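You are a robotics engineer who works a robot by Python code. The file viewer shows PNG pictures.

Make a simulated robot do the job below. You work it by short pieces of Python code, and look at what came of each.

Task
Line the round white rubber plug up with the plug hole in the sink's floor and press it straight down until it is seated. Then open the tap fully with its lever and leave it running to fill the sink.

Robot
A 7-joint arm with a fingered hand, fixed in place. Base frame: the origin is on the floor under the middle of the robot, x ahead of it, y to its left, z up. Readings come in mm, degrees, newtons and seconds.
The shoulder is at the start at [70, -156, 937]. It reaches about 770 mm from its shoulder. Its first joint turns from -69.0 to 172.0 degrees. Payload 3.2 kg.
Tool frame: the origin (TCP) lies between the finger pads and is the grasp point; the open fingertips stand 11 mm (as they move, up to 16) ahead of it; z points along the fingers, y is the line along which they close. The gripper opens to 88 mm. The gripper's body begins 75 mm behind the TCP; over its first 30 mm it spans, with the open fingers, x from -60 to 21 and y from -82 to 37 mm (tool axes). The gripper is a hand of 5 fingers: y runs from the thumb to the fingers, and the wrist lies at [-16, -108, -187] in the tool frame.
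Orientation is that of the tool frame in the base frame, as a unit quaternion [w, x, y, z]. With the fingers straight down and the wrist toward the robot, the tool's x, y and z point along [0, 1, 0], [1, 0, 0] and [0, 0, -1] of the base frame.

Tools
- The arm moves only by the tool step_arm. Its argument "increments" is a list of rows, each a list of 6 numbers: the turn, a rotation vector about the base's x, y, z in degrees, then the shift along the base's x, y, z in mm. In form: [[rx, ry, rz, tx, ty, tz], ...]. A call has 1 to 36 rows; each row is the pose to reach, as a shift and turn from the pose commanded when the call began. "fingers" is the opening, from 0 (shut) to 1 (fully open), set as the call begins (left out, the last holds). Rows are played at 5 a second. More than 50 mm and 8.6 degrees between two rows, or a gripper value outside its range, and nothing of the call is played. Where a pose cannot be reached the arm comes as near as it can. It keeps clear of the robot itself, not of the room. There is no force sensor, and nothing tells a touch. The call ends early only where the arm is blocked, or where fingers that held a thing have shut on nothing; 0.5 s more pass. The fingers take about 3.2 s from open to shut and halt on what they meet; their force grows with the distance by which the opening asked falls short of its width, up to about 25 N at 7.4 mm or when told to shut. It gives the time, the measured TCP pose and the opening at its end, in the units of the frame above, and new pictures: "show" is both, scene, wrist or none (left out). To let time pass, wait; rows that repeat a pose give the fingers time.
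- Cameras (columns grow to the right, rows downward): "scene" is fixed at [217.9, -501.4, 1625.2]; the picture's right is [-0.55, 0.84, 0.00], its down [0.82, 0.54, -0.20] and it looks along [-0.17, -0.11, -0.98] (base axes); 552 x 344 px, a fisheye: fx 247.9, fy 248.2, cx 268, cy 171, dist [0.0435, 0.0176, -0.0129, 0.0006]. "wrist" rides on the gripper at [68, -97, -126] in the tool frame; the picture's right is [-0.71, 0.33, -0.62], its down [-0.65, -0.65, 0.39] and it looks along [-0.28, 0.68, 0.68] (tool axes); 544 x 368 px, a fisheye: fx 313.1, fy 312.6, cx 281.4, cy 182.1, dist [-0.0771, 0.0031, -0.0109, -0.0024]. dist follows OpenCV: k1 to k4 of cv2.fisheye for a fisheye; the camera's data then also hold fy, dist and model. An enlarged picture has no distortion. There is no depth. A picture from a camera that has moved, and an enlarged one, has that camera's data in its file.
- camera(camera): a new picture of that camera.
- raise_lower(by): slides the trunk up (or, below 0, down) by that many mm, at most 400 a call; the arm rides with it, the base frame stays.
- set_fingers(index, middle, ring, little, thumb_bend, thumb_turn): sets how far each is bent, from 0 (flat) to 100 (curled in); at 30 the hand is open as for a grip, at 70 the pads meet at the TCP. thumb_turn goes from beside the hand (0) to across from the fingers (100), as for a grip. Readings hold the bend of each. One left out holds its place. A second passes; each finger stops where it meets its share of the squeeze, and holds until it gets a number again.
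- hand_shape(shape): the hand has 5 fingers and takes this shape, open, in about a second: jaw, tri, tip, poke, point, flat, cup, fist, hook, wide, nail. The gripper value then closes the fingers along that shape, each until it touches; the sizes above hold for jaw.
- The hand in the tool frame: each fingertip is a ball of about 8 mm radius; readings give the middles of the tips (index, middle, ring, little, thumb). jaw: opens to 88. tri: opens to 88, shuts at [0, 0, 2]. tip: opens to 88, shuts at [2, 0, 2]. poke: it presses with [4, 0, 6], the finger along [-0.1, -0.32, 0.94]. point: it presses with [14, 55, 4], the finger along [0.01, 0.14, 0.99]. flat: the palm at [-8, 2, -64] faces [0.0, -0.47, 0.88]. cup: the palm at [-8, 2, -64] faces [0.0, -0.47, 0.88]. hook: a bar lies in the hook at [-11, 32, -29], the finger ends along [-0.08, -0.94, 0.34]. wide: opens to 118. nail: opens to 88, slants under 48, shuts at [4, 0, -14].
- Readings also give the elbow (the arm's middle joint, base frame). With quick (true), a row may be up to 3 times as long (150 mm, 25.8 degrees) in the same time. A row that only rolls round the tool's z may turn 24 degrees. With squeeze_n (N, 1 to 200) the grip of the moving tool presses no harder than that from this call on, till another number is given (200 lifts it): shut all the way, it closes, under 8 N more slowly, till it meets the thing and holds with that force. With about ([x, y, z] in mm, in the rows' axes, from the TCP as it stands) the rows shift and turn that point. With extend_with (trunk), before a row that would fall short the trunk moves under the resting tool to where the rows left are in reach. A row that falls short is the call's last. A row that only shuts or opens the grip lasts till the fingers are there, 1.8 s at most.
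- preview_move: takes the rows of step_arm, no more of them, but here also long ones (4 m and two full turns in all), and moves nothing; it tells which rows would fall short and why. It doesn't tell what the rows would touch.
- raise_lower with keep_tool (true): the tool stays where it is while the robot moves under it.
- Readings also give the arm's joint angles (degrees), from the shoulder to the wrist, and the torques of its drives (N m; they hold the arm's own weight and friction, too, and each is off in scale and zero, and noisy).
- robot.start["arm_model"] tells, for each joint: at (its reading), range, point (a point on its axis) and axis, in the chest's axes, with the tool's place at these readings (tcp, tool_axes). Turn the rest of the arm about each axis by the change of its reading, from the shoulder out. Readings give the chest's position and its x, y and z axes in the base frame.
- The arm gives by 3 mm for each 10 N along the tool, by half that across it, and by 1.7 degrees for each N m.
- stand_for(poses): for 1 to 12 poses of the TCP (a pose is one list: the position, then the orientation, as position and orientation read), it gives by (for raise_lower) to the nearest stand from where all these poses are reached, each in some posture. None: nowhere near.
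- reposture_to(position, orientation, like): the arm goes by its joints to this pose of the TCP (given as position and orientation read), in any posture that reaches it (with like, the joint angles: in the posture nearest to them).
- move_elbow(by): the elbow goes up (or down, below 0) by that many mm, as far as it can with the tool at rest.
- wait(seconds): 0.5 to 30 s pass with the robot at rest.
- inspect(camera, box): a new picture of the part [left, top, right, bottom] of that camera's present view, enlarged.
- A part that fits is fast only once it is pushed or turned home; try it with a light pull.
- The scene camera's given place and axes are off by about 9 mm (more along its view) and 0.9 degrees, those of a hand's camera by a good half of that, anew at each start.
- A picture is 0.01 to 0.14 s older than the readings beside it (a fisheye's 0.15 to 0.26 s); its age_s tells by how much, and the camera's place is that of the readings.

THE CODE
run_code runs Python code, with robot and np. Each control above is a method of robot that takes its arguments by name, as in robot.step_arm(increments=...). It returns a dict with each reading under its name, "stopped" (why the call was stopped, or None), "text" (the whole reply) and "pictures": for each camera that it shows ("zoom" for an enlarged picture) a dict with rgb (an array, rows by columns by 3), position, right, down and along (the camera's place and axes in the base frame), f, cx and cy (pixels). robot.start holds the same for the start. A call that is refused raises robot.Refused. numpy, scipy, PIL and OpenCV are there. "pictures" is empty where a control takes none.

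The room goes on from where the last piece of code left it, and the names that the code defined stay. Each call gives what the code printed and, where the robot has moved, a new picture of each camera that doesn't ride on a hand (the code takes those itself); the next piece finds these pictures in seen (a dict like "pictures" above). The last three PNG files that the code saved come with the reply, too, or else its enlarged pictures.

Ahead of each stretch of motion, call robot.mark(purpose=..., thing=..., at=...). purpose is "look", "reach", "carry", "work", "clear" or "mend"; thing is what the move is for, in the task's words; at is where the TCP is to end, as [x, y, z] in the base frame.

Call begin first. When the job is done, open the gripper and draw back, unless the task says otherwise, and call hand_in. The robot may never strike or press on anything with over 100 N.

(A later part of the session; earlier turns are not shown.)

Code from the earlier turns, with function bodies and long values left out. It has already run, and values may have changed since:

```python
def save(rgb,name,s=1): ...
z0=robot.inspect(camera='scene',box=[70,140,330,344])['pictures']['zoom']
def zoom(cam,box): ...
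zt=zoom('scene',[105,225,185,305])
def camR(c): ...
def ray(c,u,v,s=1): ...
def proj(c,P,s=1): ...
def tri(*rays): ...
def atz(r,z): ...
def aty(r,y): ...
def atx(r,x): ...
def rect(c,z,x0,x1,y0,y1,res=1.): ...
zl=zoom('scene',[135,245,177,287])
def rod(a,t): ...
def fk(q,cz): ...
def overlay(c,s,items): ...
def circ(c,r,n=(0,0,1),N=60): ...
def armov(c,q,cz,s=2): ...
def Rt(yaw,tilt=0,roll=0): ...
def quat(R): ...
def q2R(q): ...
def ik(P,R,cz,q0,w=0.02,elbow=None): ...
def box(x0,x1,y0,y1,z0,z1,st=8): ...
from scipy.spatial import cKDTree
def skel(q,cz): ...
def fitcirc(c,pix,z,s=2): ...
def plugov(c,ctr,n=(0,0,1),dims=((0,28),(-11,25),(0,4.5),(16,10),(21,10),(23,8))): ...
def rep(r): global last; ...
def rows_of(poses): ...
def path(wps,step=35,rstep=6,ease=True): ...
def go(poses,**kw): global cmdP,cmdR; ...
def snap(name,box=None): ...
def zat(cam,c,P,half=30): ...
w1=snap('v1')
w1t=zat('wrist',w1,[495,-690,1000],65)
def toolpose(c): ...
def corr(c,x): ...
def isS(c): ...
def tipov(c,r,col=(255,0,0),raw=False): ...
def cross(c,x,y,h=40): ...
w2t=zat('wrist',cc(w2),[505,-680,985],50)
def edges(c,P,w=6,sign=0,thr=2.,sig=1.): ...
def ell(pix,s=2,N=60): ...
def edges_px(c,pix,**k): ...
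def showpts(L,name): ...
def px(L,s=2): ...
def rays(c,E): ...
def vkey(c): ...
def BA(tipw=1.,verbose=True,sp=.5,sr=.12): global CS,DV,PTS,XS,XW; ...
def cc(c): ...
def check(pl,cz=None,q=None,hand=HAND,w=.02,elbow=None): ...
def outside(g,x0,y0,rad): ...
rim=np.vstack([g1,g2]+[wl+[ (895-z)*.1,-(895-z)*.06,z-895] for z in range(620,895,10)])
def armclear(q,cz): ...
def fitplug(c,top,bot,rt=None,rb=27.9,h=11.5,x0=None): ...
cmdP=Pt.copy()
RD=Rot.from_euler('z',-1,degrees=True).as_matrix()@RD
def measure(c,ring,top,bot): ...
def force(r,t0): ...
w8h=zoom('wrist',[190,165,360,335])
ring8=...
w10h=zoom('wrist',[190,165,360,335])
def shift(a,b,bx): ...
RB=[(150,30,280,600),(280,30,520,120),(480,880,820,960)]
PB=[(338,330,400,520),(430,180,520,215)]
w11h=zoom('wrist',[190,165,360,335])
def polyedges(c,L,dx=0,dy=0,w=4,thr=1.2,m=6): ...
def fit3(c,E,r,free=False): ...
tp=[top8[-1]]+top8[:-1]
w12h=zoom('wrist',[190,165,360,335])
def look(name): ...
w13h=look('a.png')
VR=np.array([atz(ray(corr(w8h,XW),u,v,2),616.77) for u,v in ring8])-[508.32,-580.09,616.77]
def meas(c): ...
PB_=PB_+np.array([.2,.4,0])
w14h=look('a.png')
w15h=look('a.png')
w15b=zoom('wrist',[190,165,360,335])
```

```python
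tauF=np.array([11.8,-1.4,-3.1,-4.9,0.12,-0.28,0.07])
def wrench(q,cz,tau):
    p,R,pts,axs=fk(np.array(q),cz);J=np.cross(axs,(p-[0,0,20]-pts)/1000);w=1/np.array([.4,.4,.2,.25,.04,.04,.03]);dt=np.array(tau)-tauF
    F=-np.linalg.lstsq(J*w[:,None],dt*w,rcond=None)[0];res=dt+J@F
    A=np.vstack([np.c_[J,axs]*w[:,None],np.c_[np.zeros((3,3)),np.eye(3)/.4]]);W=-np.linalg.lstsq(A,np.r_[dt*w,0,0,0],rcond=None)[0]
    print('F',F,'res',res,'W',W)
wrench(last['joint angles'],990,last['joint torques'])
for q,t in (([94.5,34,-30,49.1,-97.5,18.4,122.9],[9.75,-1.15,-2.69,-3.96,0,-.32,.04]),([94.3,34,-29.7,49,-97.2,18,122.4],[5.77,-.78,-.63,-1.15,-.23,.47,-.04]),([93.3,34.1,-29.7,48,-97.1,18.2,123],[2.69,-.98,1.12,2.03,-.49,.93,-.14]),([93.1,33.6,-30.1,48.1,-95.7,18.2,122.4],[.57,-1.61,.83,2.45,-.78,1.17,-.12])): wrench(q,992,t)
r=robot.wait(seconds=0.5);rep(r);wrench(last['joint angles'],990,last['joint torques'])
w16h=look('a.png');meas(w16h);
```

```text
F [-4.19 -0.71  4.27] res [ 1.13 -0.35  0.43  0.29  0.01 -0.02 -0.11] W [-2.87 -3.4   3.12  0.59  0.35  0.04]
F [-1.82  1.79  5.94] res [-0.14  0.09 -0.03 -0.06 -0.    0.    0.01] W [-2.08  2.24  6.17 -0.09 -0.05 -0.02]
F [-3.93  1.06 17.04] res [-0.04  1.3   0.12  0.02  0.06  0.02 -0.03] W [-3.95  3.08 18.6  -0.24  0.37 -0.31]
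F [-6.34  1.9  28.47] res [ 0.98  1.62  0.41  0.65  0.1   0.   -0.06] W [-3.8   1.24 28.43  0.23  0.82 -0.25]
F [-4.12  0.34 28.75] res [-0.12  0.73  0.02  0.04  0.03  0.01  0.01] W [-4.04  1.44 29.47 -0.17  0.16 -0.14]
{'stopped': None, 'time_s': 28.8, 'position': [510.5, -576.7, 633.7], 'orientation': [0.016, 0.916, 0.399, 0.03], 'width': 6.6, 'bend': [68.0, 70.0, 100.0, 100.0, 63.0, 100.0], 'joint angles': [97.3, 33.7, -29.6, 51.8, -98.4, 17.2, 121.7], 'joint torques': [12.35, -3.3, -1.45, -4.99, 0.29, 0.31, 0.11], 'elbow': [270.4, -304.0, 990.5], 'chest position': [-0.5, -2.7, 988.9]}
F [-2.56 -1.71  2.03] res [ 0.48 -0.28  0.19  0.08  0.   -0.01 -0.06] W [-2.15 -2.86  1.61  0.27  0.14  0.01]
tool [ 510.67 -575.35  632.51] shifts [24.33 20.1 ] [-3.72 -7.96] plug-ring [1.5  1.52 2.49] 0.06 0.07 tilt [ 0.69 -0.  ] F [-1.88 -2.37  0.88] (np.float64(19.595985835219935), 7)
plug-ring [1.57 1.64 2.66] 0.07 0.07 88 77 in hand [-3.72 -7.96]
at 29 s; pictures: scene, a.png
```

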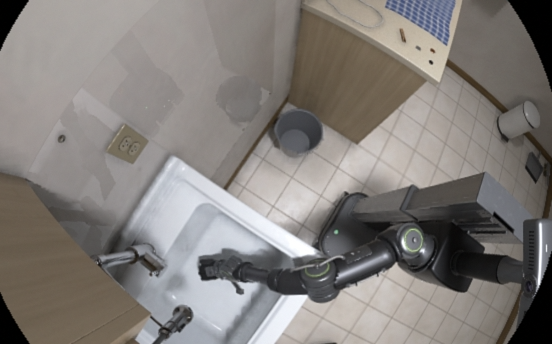

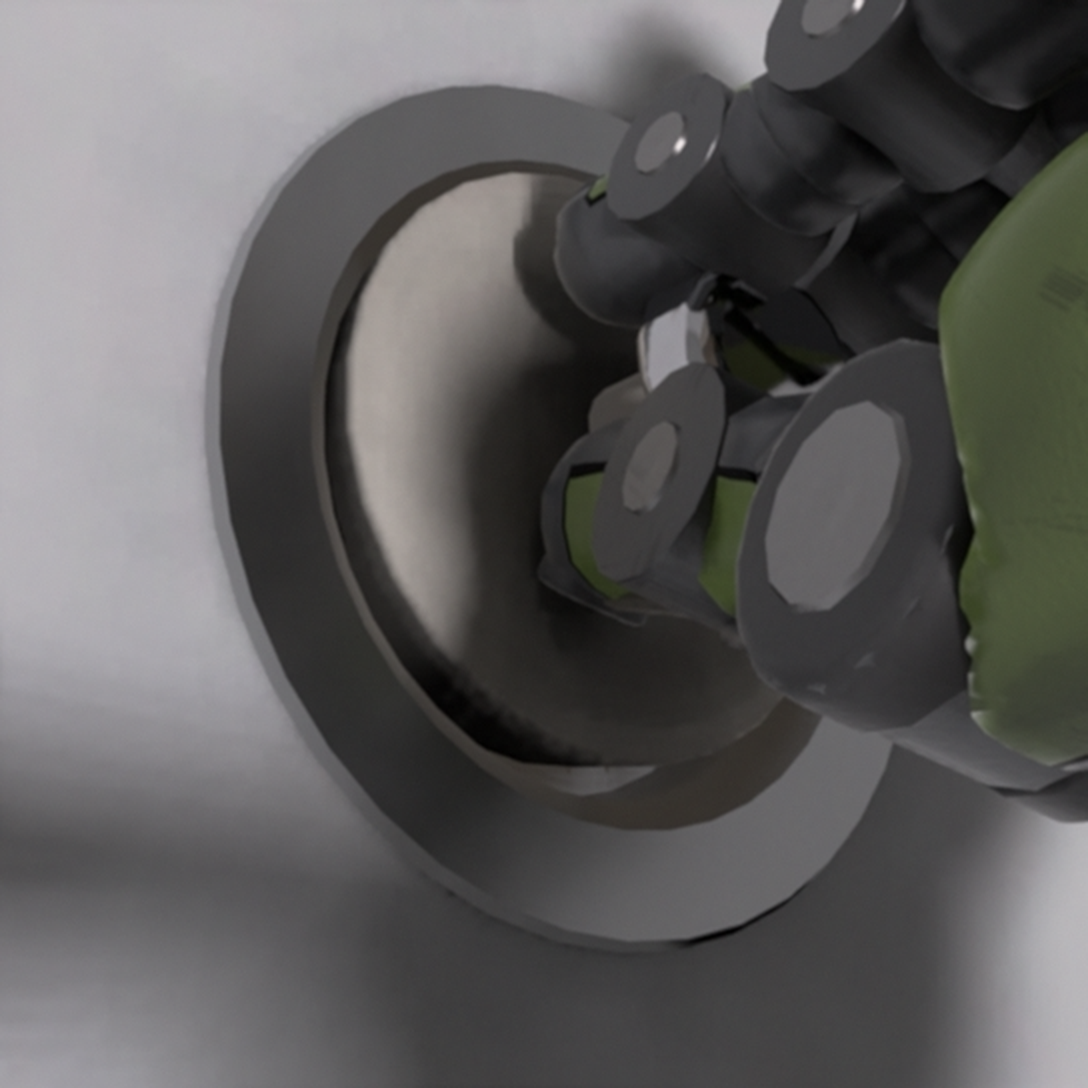

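```python
robot.mark(purpose='mend',thing='round white rubber plug',at=[508.5,-577.5,631])
PC=PB_+np.array([-.7,-.6,0])
r=go([(PC-[0,0,d],RD) for d in (14,4,-4,2,9,15,18)])
w17h=look('a.png');meas(w17h);
```

```text
{'stopped': None, 'time_s': 30.5, 'position': [508.7, -576.3, 635.6], 'orientation': [0.015, 0.916, 0.4, 0.03], 'width': 6.6, 'bend': [68.0, 70.0, 100.0, 100.0, 63.0, 100.0], 'joint angles': [98.3, 33.6, -30.1, 53.0, -97.4, 17.5, 120.2], 'joint torques': [12.34, -1.24, -2.67, -4.64, 0.23, -0.4, -0.02], 'elbow': [271.7, -305.7, 995.9], 'chest position': [-0.3, -2.4, 988.9]}
err [ 0.04 -1.06 -1.05] [-0.06 -0.17  0.23]
tool [ 507.6  -576.13  635.66] shifts [-4.73 36.74] [-4.33 -7.37] plug-ring [0.86 1.15 7.03] 0.08 0.07 tilt [ 0.4  -0.34] F [-0.1   0.47  0.37] (np.float64(21.70054725735976), 6)
plug-ring [0.74 1.46 7.44] 0.07 0.07 89 75 in hand [-4.33 -7.37]
at 30 s; pictures: scene, a.png
```

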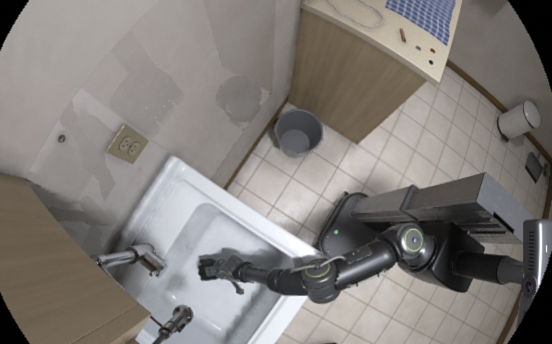

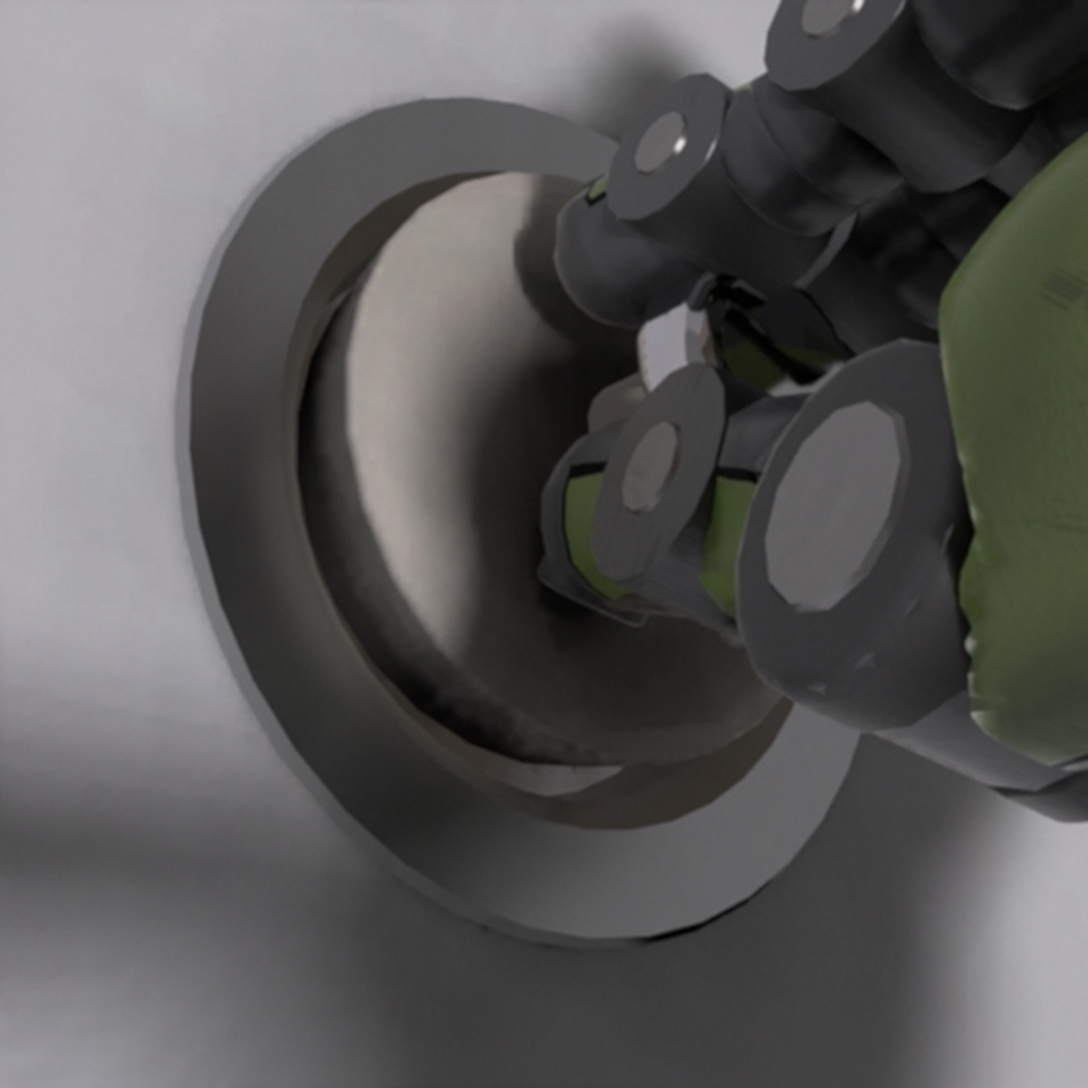

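```python
robot.mark(purpose='work',thing='round white rubber plug',at=[508,-577.5,630])
PC=PC+np.array([-.8,-1.3,0])
r=go([(PC-[0,0,d],RD) for d in (21,24,28,33,38,43,46)])
w18h=look('a.png');meas(w18h);wrench(last['joint angles'],990,last['joint torques']);print(r['text'][-400:])
```

```text
{'stopped': None, 'time_s': 32.1, 'position': [508.7, -575.7, 629.7], 'orientation': [0.022, 0.916, 0.399, 0.034], 'width': 6.7, 'bend': [68.0, 70.0, 100.0, 100.0, 63.0, 100.0], 'joint angles': [92.8, 34.2, -29.5, 47.3, -97.1, 18.2, 123.4], 'joint torques': [-3.49, -1.16, 1.26, 4.75, -1.11, 1.13, -0.2], 'elbow': [268.1, -309.5, 976.7], 'chest position': [-5.1, 4.1, 990.0]}
err [ 0.84  0.84 21.05] [-0.61 -0.91  0.11]
tool [ 508.74 -577.31  630.19] shifts [21.96 -1.96] [-4.21 -6.75] plug-ring [-0.3   0.67  0.41] 0.06 0.06 tilt [0.06 0.69] F [-6.04  3.58 38.84] (np.float64(8.208913791958167), 12)
plug-ring [-0.27  0.85  0.65] 0.08 0.06 91 73 in hand [-4.21 -6.75]
F [-6.4   3.44 39.59] res [-0.28  0.68 -0.04 -0.03  0.01  0.01  0.04] W [-6.6   4.71 40.25 -0.24  0.01 -0.08]
60.0], [-0.9, -13.0, 0.5]]
joint angles: [92.8, 34.2, -29.5, 47.3, -97.1, 18.2, 123.4]
joint torques: [-3.49, -1.16, 1.26, 4.75, -1.11, 1.13, -0.2]
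elbow: [268.1, -309.5, 976.7]
joints allow a turn about the tool's z of: [10.0, -20.0]
trunk travel left (down, up): [-618.0, 222.0]
chest position: [-5.1, 4.1, 990.0]
chest axes: [[1.0, -0.0001, 0.0052], [0.0002, 1.0, -0.0044], [-0.0052, 0.0044, 1.0]]
at 32 s; pictures: scene, a.png
```

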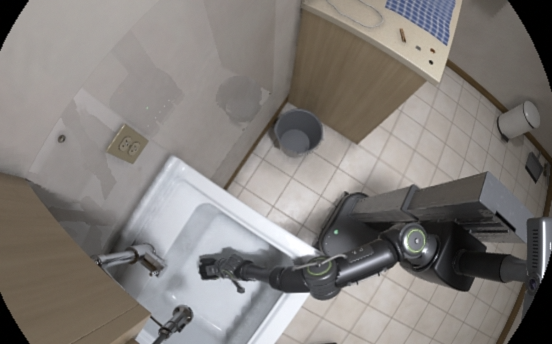

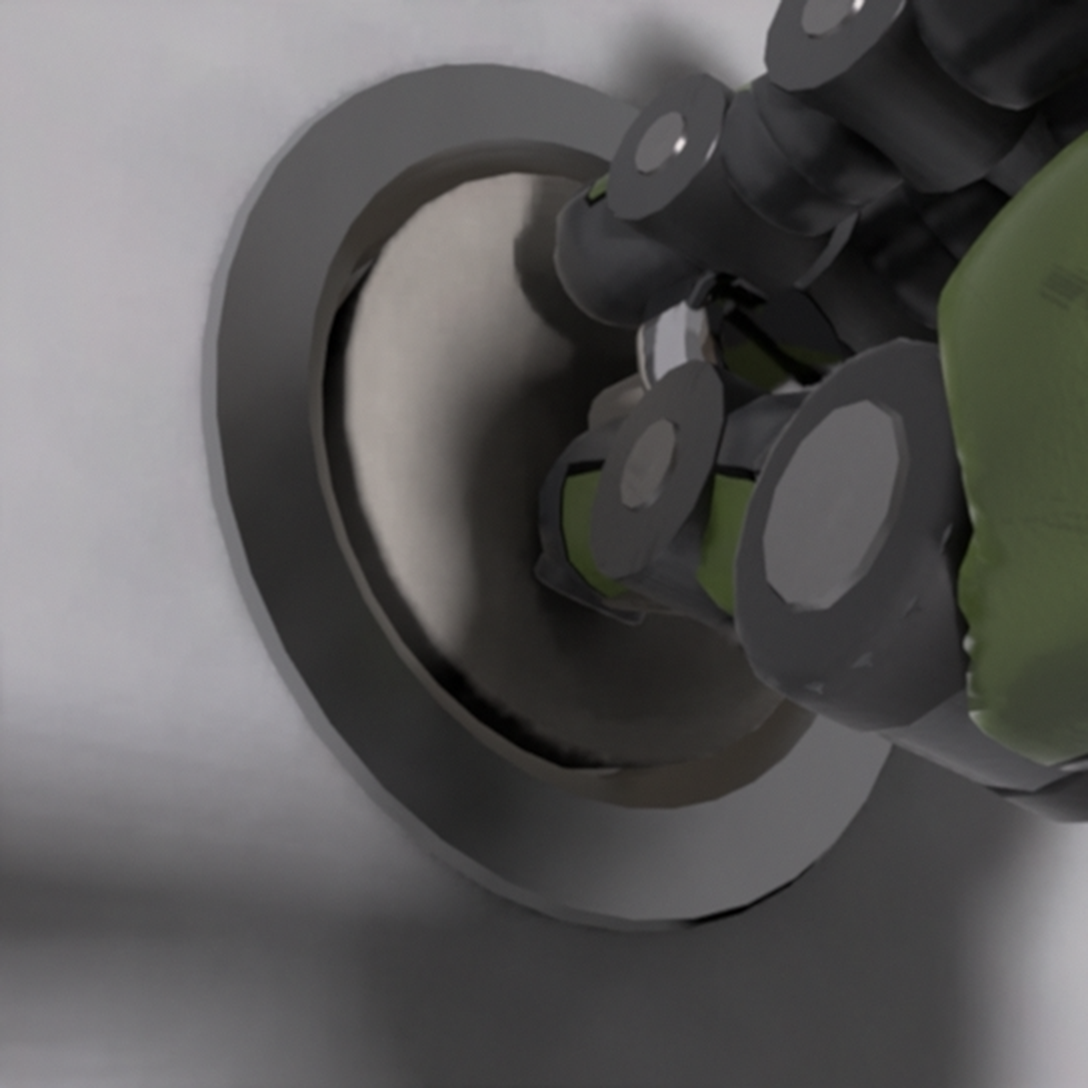

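```python
r=go([(PC-[0,0,d],RD) for d in (42,38,35)])
w19h=look('a.png');meas(w19h);wrench(last['joint angles'],990,last['joint torques'])
```

```text
{'stopped': None, 'time_s': 32.9, 'position': [508.8, -575.9, 629.7], 'orientation': [0.019, 0.916, 0.399, 0.033], 'width': 6.7, 'bend': [68.0, 70.0, 100.0, 100.0, 63.0, 100.0], 'joint angles': [94.7, 34.0, -29.7, 49.4, -96.6, 18.0, 121.5], 'joint torques': [3.95, -0.21, -0.7, 0.84, -0.41, -0.03, -0.13], 'elbow': [267.6, -306.9, 982.1], 'chest position': [-2.1, 1.3, 989.2]}
err [ 0.94  0.64 10.05] [-0.34 -0.67  0.12]
tool [ 507.45 -577.05  630.72] shifts [21.7  -2.45] [-4.18 -7.77] plug-ring [-0.27  0.64  0.42] 0.05 0.07 tilt [0.17 0.63] F [-4.28  4.55 23.09] (np.float64(13.836165531043918), 7)
plug-ring [-0.25  0.79  0.61] 0.08 0.07 90 73 in hand [-4.18 -7.77]
F [-6.12  5.19 24.88] res [ 0.76  0.79  0.14  0.73  0.08 -0.   -0.02] W [-3.21  3.32 23.79  0.34  0.62 -0.04]
at 33 s; pictures: scene, a.png
```

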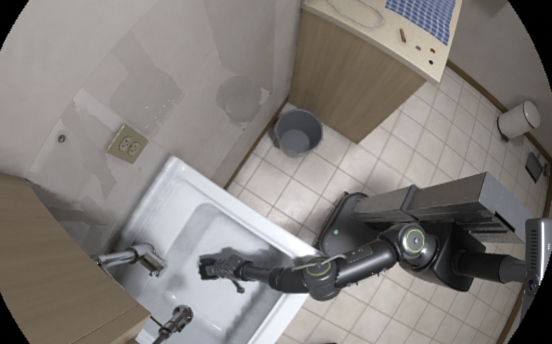

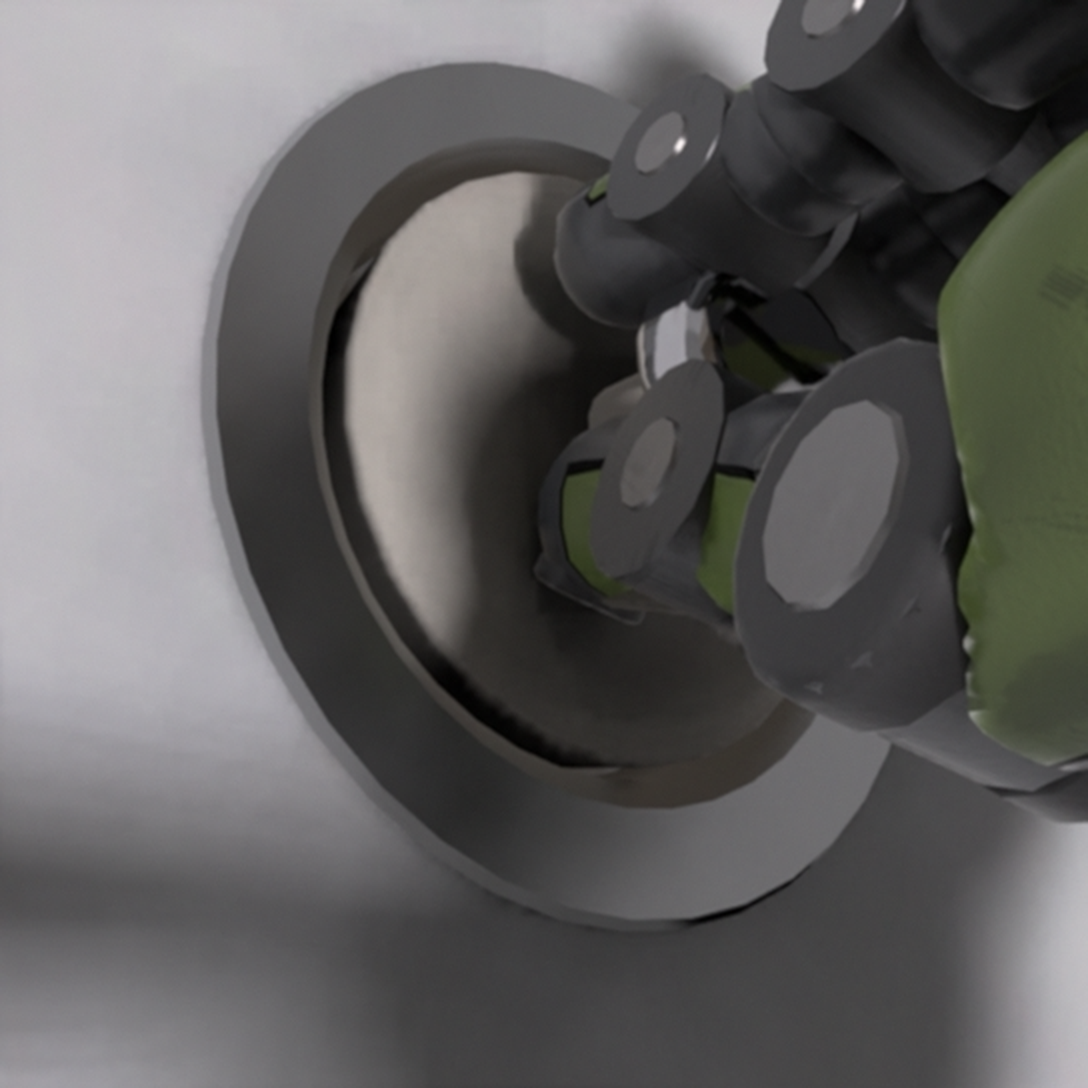

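```python
PC=PC+np.array([-.3,.5,0])
r=go([(PC-[0,0,d],RD) for d in (32,29,26)])
w20h=look('a.png');meas(w20h);wrench(last['joint angles'],990,last['joint torques'])
```

```text
{'stopped': None, 'time_s': 33.7, 'position': [508.8, -575.8, 629.9], 'orientation': [0.018, 0.916, 0.399, 0.031], 'width': 6.7, 'bend': [68.0, 70.0, 100.0, 100.0, 63.0, 100.0], 'joint angles': [96.3, 33.8, -29.8, 51.3, -96.1, 17.5, 120.1], 'joint torques': [9.66, -1.54, -1.88, -2.67, 0.04, -0.09, 0.0], 'elbow': [266.5, -304.6, 987.5], 'chest position': [0.5, -0.7, 989.7]}
err [1.24 0.24 1.25] [-0.32 -0.41  0.12]
tool [ 507.65 -577.46  630.83] shifts [20.33 -1.66] [-4.75 -7.62] plug-ring [-0.21  0.58  0.47] 0.06 0.06 tilt [0.46 0.63] F [-1.23  0.63  7.44] (np.float64(17.5494746741183), 7)
plug-ring [-0.17  0.72  0.63] 0.08 0.06 91 72 in hand [-4.75 -7.62]
F [-3.    1.58  9.15] res [ 0.73  0.07  0.08  0.66  0.07 -0.01 -0.04] W [-0.31 -1.    7.66  0.48  0.51  0.04]
at 34 s; pictures: scene, a.png
```

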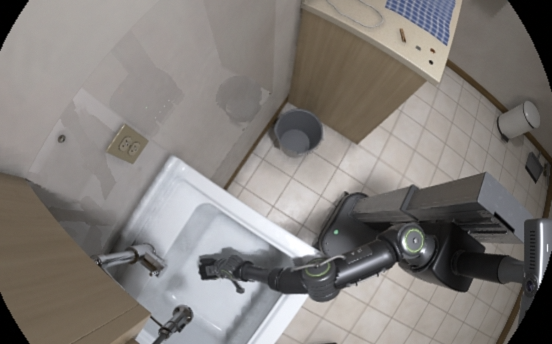

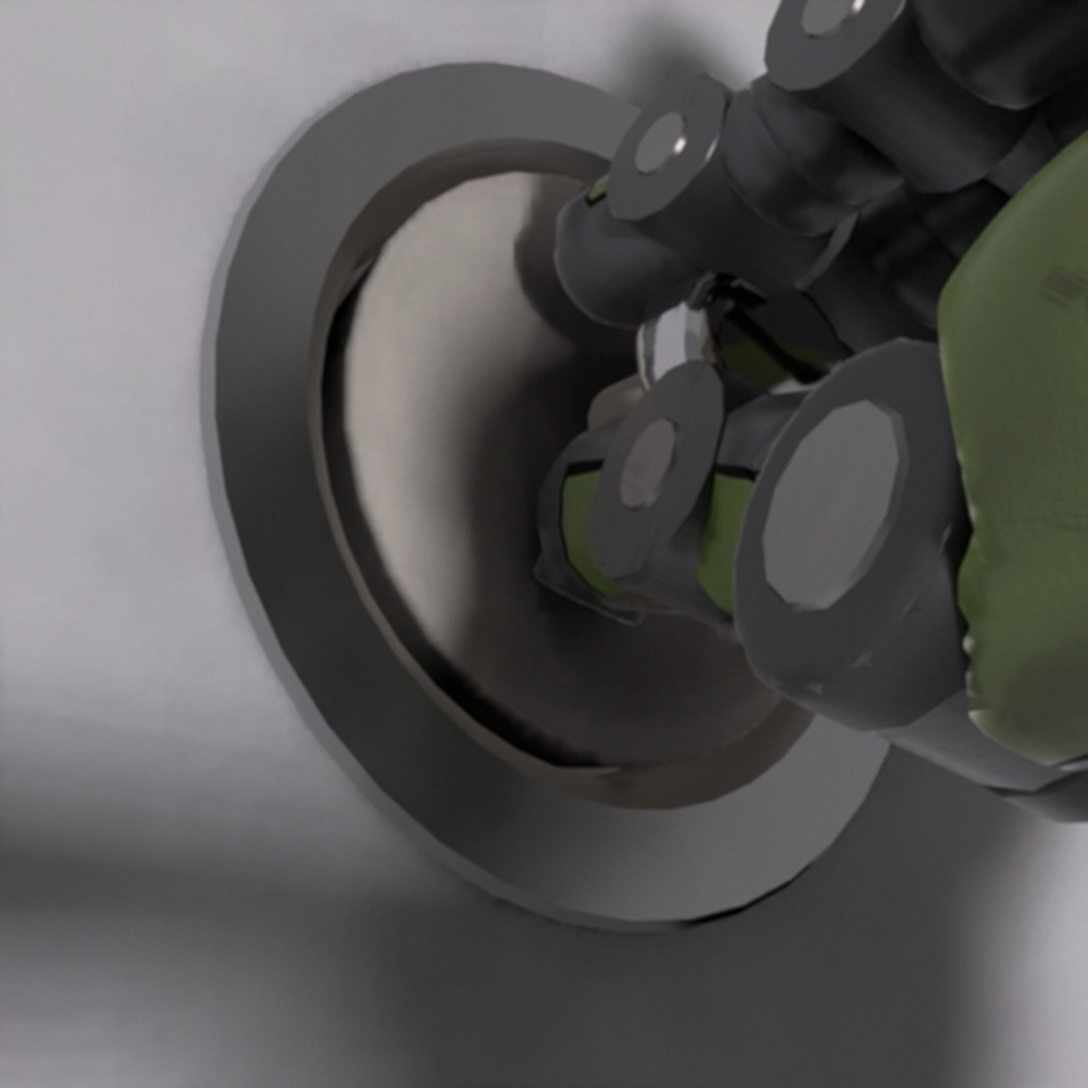

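```python
bt=tri(ray(cc(zt),472,397,2),ray(cc(w1t),915,650,2));print('body top',bt)
print('root',tri(ray(cc(zl),607,638,2),ray(cc(w1t),424,652,2),ray(cc(w2t),513,606,2)))
print('riser top',tri(ray(cc(z0),262,548,2),ray(cc(w1),935,50,2.5)))
print('spray top',atx(ray(cc(z0),515,805,2),531))
def cyl(c,ax,r,L,st=4):
    ax=np.array(ax,float);return np.vstack([circ(np.array(c)+ax*t,rr,ax,max(6,int(6.3*rr/st))) for t in np.linspace(0,L,int(L/st)+1) for rr in ([r] if 0<t<L else [r,r*.66,r*.33])])
parts={'body':np.vstack([cyl([bt[0][0],bt[0][1],888],[0,0,1],25,bt[0][2]-888),cyl(bt[0],[0,0,1],17,250)]),
 'hub':cyl([507,-750,938],[0,1,0],23,80),'pin':cyl([508,-678,960],[0,0,1],5,41),
 'spray':np.vstack([cyl([531,-549,1010],[0,0,1],27,40),cyl([531,-549,1050],[0,0,1],20,200)]),'rim':np.vstack([rim,box(260,750,-790,-692,888,888,6)])}
TT={k:cKDTree(v) for k,v in parts.items()}
def handspheres(tips):
    S=[]
    tips=np.array(tips,float);mcp=np.array([[12,27,-70],[-9,28,-72],[-29,26,-72],[-48,22,-78],[0,-60,-75]])
    for i in range(5):
        t=tips[i]
        if i in (2,3) and t[2]<-30: mid=[mcp[i]+[0,-2,40],t+[0,0,20]]
        else: mid=[np.array([t[0],(t[1]*.6+np.sign(t[1])*(20 if i<4 else 26)),t[2]-35])]
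        ch=[mcp[i]]+mid+[t]
        for a,b in zip(ch[:-1],ch[1:]): S+=[[*p,9.5] for p in np.linspace(a,b,6)[:-1]]
        S.append([*t,8])
    for x in (-42,-20,3):
        for u in np.linspace(0,1,5): S.append([x,18-80*u,-80-50*u,21])
    S+=[[72,-106,-135,22],[45,-100,-140,12],[-16,-108,-187,50],[-16,-75,-143,38]]
    return np.array(S)
def check2(pl,tips,q=None,cz=None):
    q=np.array(last['joint angles']) if q is None else q;cz=cz or last['chest position'][2];HS=handspheres(tips)
    for P,R in pl:
        q,e=ik(np.array(P),R,cz,q);H=P+HS[:,:3]@R.T
        print(np.round(P),q.round(),round(e,1),'arm %.0f'%armclear(q,cz)[0],{k:int((T.query(H)[0]-HS[:,3]).min()) for k,T in TT.items()})
    return q
tips40=[[9.2,24.1,3.0],[-9.5,25.0,3.3],[-28.0,-3.6,-47.9],[-41.7,-7.5,-53.1],[-0.6,-27.3,2.2]]
RL=Rt(-43,22);PL=np.array([508,-678,986.])
plv=path([(cmdP+[-2,0,42],RD),([465,-580,785],Rt(-43,8)),([432,-605,920],Rt(-43,15)),([455,-630,1015],Rt(-43,20)),(PL+[-9,8,38],RL)])
check2(plv+[(PL+[-3,3,18],RL),(PL,RL)],tips40)
print(robot.preview_move(increments=rows_of(plv+[(PL,RL)]))['text'])
```

```text
body top (array([ 506.74, -756.09,  991.04]), array([0.46, 0.46]))
root (array([ 507.88, -678.01,  958.23]), array([0.05, 0.09, 0.07]))
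riser top (array([ 503.2 , -756.53, 1149.22]), array([3.07, 3.07]))
spray top [ 531.   -550.26 1139.82]
[ 507. -576.  645.] [ 99.  33. -32.  54. -97.  19. 122.] 0.0 arm 24 {'body': 178, 'hub': 152, 'pin': 181, 'spray': 160, 'rim': 72}
[ 505. -576.  678.] [107.  30. -37.  60. -99.  20. 122.] 0.0 arm 46 {'body': 152, 'hub': 140, 'pin': 165, 'spray': 134, 'rim': 74}
[ 496. -577.  710.] [115.  29. -39.  67. -98.  19. 118.] 0.0 arm 69 {'body': 131, 'hub': 118, 'pin': 159, 'spray': 117, 'rim': 74}
[ 483. -578.  741.] [124.  28. -42.  75. -96.  17. 110.] 0.0 arm 73 {'body': 117, 'hub': 94, 'pin': 135, 'spray': 111, 'rim': 68}
[ 469. -579.  772.] [132.  26. -44.  81. -94.  16. 103.] 0.0 arm 67 {'body': 111, 'hub': 76, 'pin': 114, 'spray': 112, 'rim': 61}
[ 459. -582.  804.] [137.  24. -48.  86. -94.  17. 102.] 0.0 arm 72 {'body': 111, 'hub': 64, 'pin': 96, 'spray': 106, 'rim': 55}
[ 449. -586.  835.] [142.  21. -52.  88. -95.  19. 103.] 0.0 arm 82 {'body': 114, 'hub': 60, 'pin': 85, 'spray': 87, 'rim': 53}
[ 440. -593.  867.] [145.  19. -56.  89. -97.  22. 105.] 0.0 arm 95 {'body': 113, 'hub': 55, 'pin': 81, 'spray': 72, 'rim': 50}
[ 433. -600.  899.] [ 147.   17.  -59.   89. -100.   25.  108.] 0.0 arm 114 {'body': 109, 'hub': 49, 'pin': 69, 'spray': 65, 'rim': 61}
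[ 432. -607.  932.] [ 147.   15.  -63.   87. -102.   28.  112.] 0.0 arm 139 {'body': 104, 'hub': 46, 'pin': 64, 'spray': 64, 'rim': 68}
[ 438. -614.  970.] [ 147.   13.  -66.   83. -105.   32.  118.] 0.0 arm 153 {'body': 97, 'hub': 47, 'pin': 56, 'spray': 64, 'rim': 93}
[ 447. -622. 1003.] [ 145.   13.  -69.   77. -107.   35.  124.] 0.0 arm 152 {'body': 88, 'hub': 58, 'pin': 46, 'spray': 64, 'rim': 120}
[ 460. -635. 1017.] [ 143.   16.  -69.   70. -108.   37.  128.] 0.0 arm 149 {'body': 77, 'hub': 62, 'pin': 34, 'spray': 67, 'rim': 131}
[ 484. -657. 1023.] [ 137.   22.  -70.   56. -110.   39.  135.] 0.0 arm 135 {'body': 50, 'hub': 59, 'pin': 21, 'spray': 66, 'rim': 125}
[ 499. -670. 1024.] [ 132.   28.  -71.   45. -111.   40.  141.] 0.0 arm 125 {'body': 34, 'hub': 49, 'pin': 22, 'spray': 55, 'rim': 121}
[ 505. -675. 1004.] [ 130.   29.  -69.   44. -110.   38.  140.] 0.0 arm 120 {'body': 26, 'hub': 28, 'pin': 10, 'spray': 48, 'rim': 100}
[ 508. -678.  986.] [ 128.   30.  -67.   44. -109.   36.  139.] 0.0 arm 116 {'body': 22, 'hub': 10, 'pin': 10, 'spray': 41, 'rim': 82}
every row is in reach
fingertips at the last pose, as now bent (base frame): [[521.0, -678.0, 988.0], [507.0, -693.0, 986.0], [471.0, -684.0, 1036.0], [459.0, -692.0, 1039.0], [498.0, -672.0, 980.0]]
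at 34 s; pictures: scene
```

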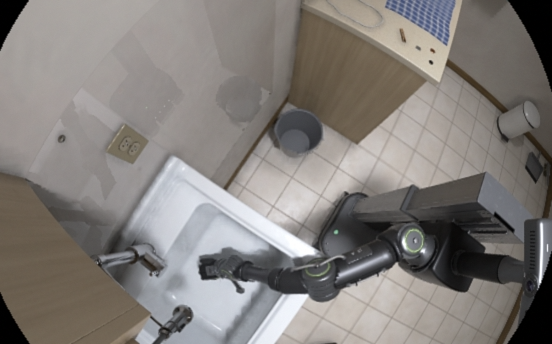

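```python
robot.mark(purpose='clear',thing='round white rubber plug',at=[505,-576,675])
r=go([(PC-[0,0,d],RD) for d in (25,24,23.5,23,22.5,22)],fingers=0.42)
print(last['fingertips'])
w21h=zoom('wrist',[190,165,360,335]);save(w21h['rgb'],'a.png',2)
if last['width']>30:
    r=go([(PC-[0,0,d],RD) for d in (14,0,-16,-24)])
    w22h=zoom('wrist',[150,165,320,335]);save(w22h['rgb'],'b.png',2)
```

```text
{'stopped': None, 'time_s': 35.3, 'position': [508.7, -577.8, 631.6], 'orientation': [0.014, 0.916, 0.4, 0.03], 'width': 38.5, 'bend': [55.0, 53.0, 95.0, 97.0, 50.0, 100.0], 'joint angles': [96.5, 33.6, -30.5, 51.4, -96.6, 18.2, 121.0], 'joint torques': [11.68, -1.5, -2.71, -4.61, 0.21, -0.38, -0.02], 'elbow': [270.6, -305.1, 986.1], 'chest position': [1.0, -2.7, 990.3]}
err [ 1.14 -1.76 -1.05] [ 0.05 -0.12  0.23]
[[9.2, 23.7, 3.3], [-8.9, 25.3, 3.2], [-28.1, -4.6, -47.5], [-41.9, -6.1, -53.9], [0.0, -28.5, 1.8]]
{'stopped': None, 'time_s': 36.6, 'position': [506.8, -577.9, 678.8], 'orientation': [0.015, 0.916, 0.4, 0.03], 'width': 37.6, 'bend': [54.0, 53.0, 95.0, 97.0, 52.0, 100.0], 'joint angles': [107.3, 31.7, -35.0, 59.6, -101.0, 19.0, 122.0], 'joint torques': [11.97, -3.49, -3.12, -4.64, 0.15, -0.32, 0.04], 'elbow': [270.7, -299.1, 1029.3], 'chest position': [-0.1, -2.4, 993.1]}
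err [-0.76 -1.86  0.15] [-0.06 -0.17  0.23]
at 37 s; pictures: scene, a.png, b.png
```

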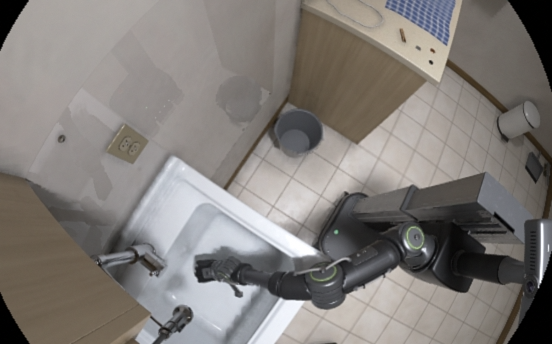

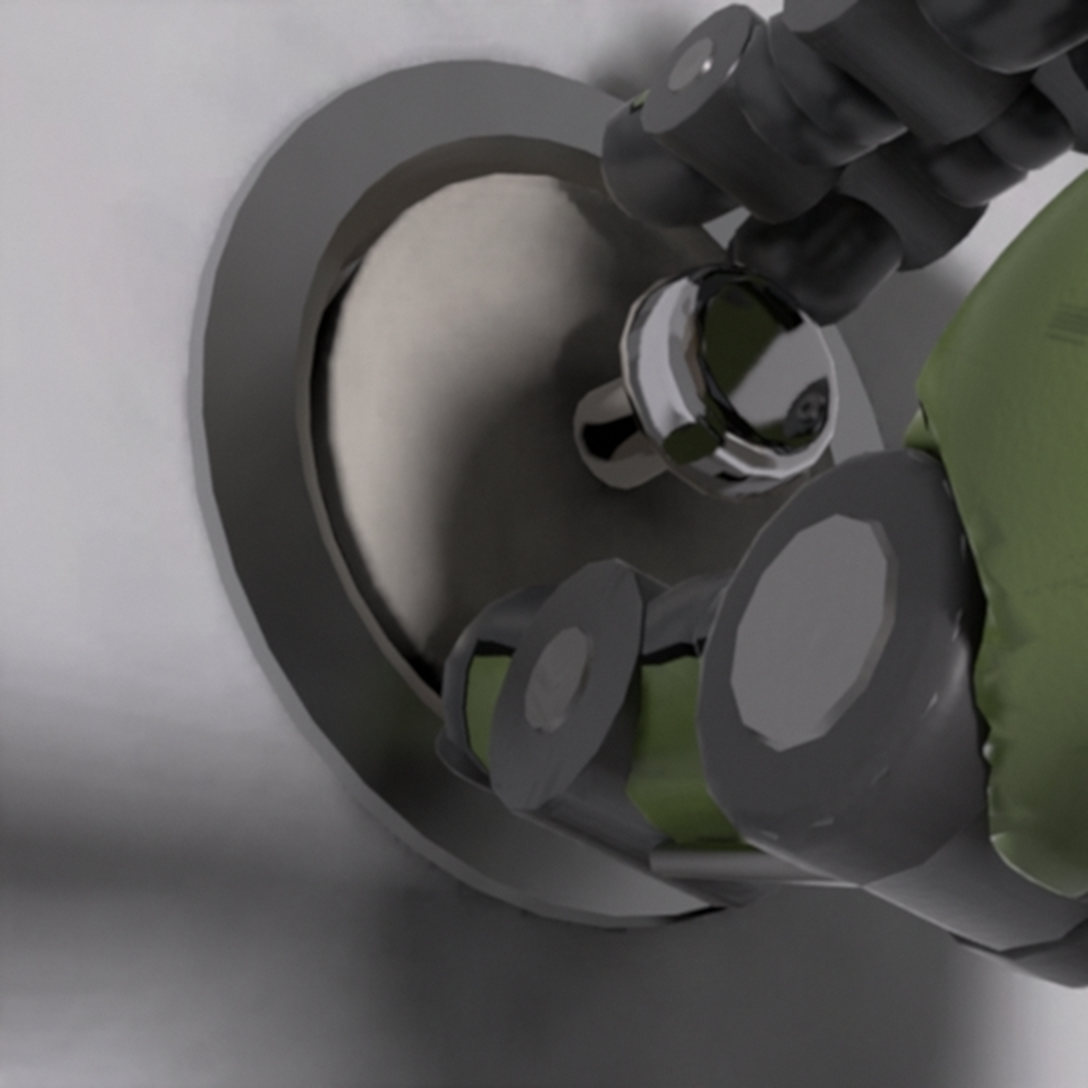

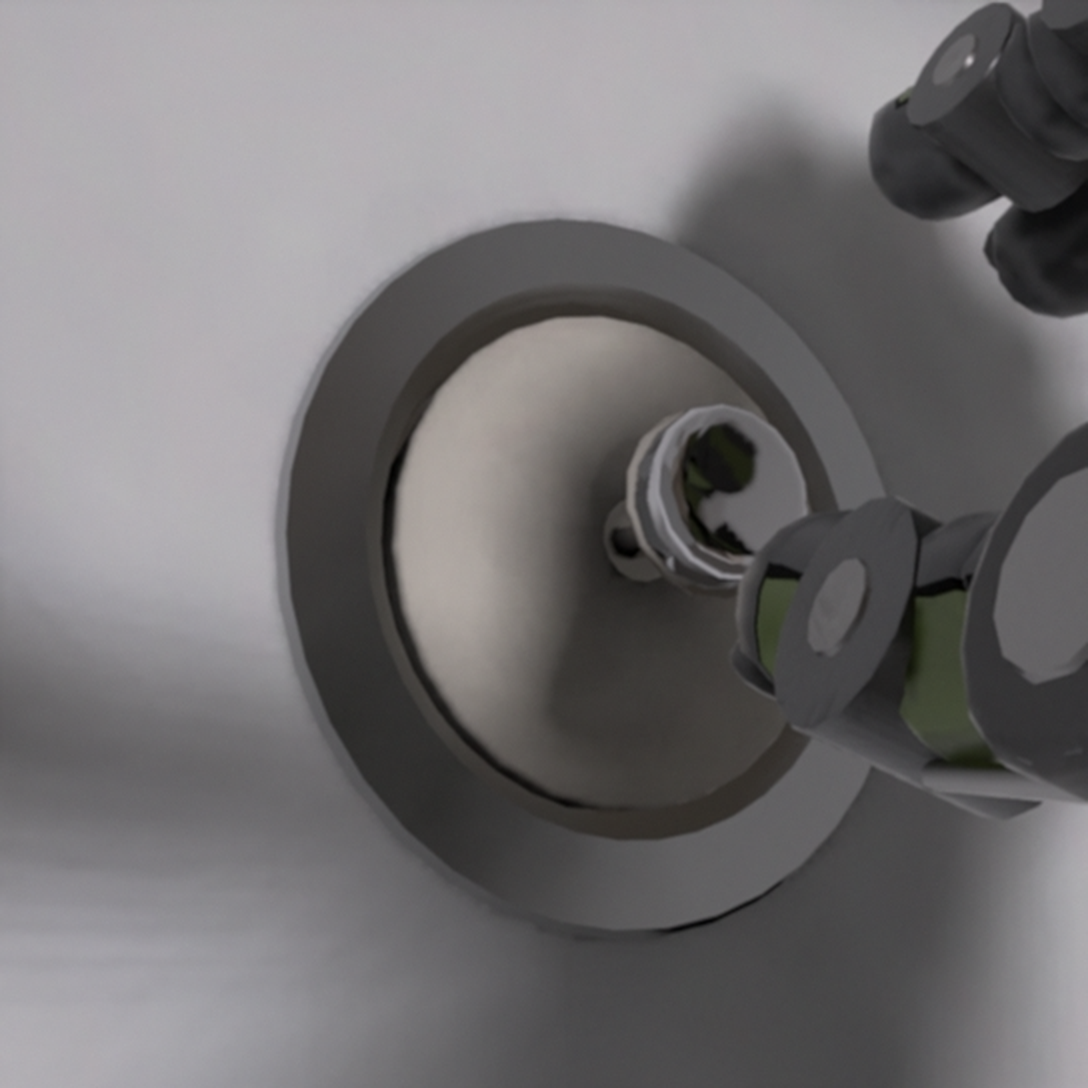

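```python
ring22=[(885,497),(858,420),(815,350),(750,285),(675,244),(615,224),(555,219),(490,228),(420,260),(355,320),(308,400),(287,520),(298,620),(335,725),(400,822),(480,888),(560,922),(635,930),(710,917),(780,880),(835,830),(870,770)]
top22=[(765,415),(720,365),(660,330),(600,316),(555,317),(490,343),(440,385),(405,450),(392,540),(408,625),(445,700),(500,765),(570,801),(630,810),(690,800),(745,770),(780,732)]
c=w22h;Er=polyedges(c,ring22,w=2.5,m=4);Ep=polyedges(c,top22,w=2.5,m=4)
a,e1=fit3(c,Er,43.0);b,e2=fit3(c,Ep,29.9);print(b-a,e1,e2,fit3(c,Ep,29.9,True))
c=w21h;rs=shift(w8h,c,RB);Er1=polyedges(c,ring8[:-2],*rs,w=3);Ep1=polyedges(c,[(600,195),(550,177),(505,173),(440,188),(385,228),(348,295),(329,395),(345,505),(388,605),(435,668)],w=2.5)
a,e1=fit3(c,Er1,43.0);b,e2=fit3(c,Ep1,29.9);print(b-a,e1,e2)
showpts([(w22h,np.vstack([Er,Ep])),(w21h,np.vstack([Er1,Ep1]))],'a.png')
```

```text
[-0.75  1.36  0.68] 0.07 0.04 (array([ 507.23, -578.78,  617.51,    0.01,    0.01]), np.float64(0.05))
[-0.94  1.58  1.07] 0.05 0.05
at 37 s; pictures: a.png
```

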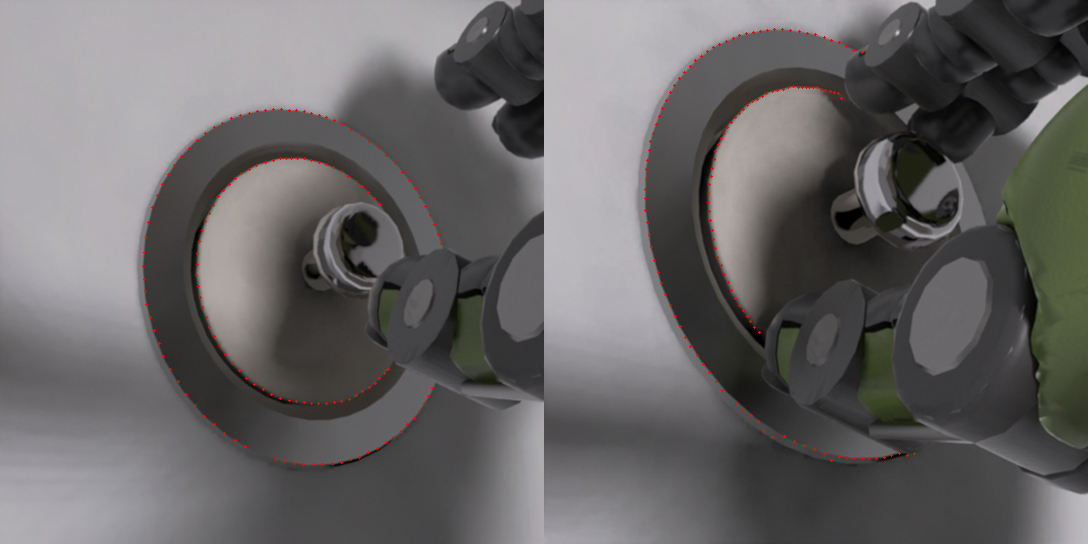

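```python
robot.mark(purpose='reach',thing="tap's lever",at=[508,-678,986])
plv=path([([465,-580,785],Rt(-43,8)),([436,-607,920],Rt(-43,15)),([458,-633,1012],Rt(-43,20)),(PL+[-9,8,36],RL)])
r=go(plv)
w23=snap('v23');print(toolpose(w23)[0],last['fingertips'])
w23h=zoom('wrist',[190,150,360,320]);save(w23h['rgb'],'a.png',2)
def tapov(tip=None):
    return [(circ(PTS['lever'],5),(255,0,0)),(circ([508,-678,960],5),(255,0,0)),(circ(PTS['cap'],23,(0,1,0)),(255,0,0))]
save(overlay(cc(w23h),2,tapov()+tipov(w23h,last,(0,255,255))),'b.png')
```

```text
{'stopped': None, 'time_s': 39.7, 'position': [497.5, -670.1, 1022.9], 'orientation': [0.175, 0.899, 0.394, 0.075], 'width': 37.6, 'bend': [54.0, 53.0, 95.0, 97.0, 52.0, 100.0], 'joint angles': [133.6, 27.2, -69.1, 47.1, -112.0, 39.0, 139.4], 'joint torques': [10.39, -8.12, -2.97, -5.22, 0.45, -0.86, 0.02], 'elbow': [229.2, -293.4, 1127.8], 'chest position': [-0.4, -2.3, 992.9]}
err [-1.5 -0.1  0.9] [-0.1   0.15  0.3 ]
[ 496.48 -670.2  1022.32] [[9.2, 23.7, 3.3], [-8.9, 25.3, 3.2], [-28.3, -4.2, -46.7], [-42.2, -7.1, -53.3], [0.2, -27.2, 1.7]]
at 40 s; pictures: scene, a.png, b.png
```

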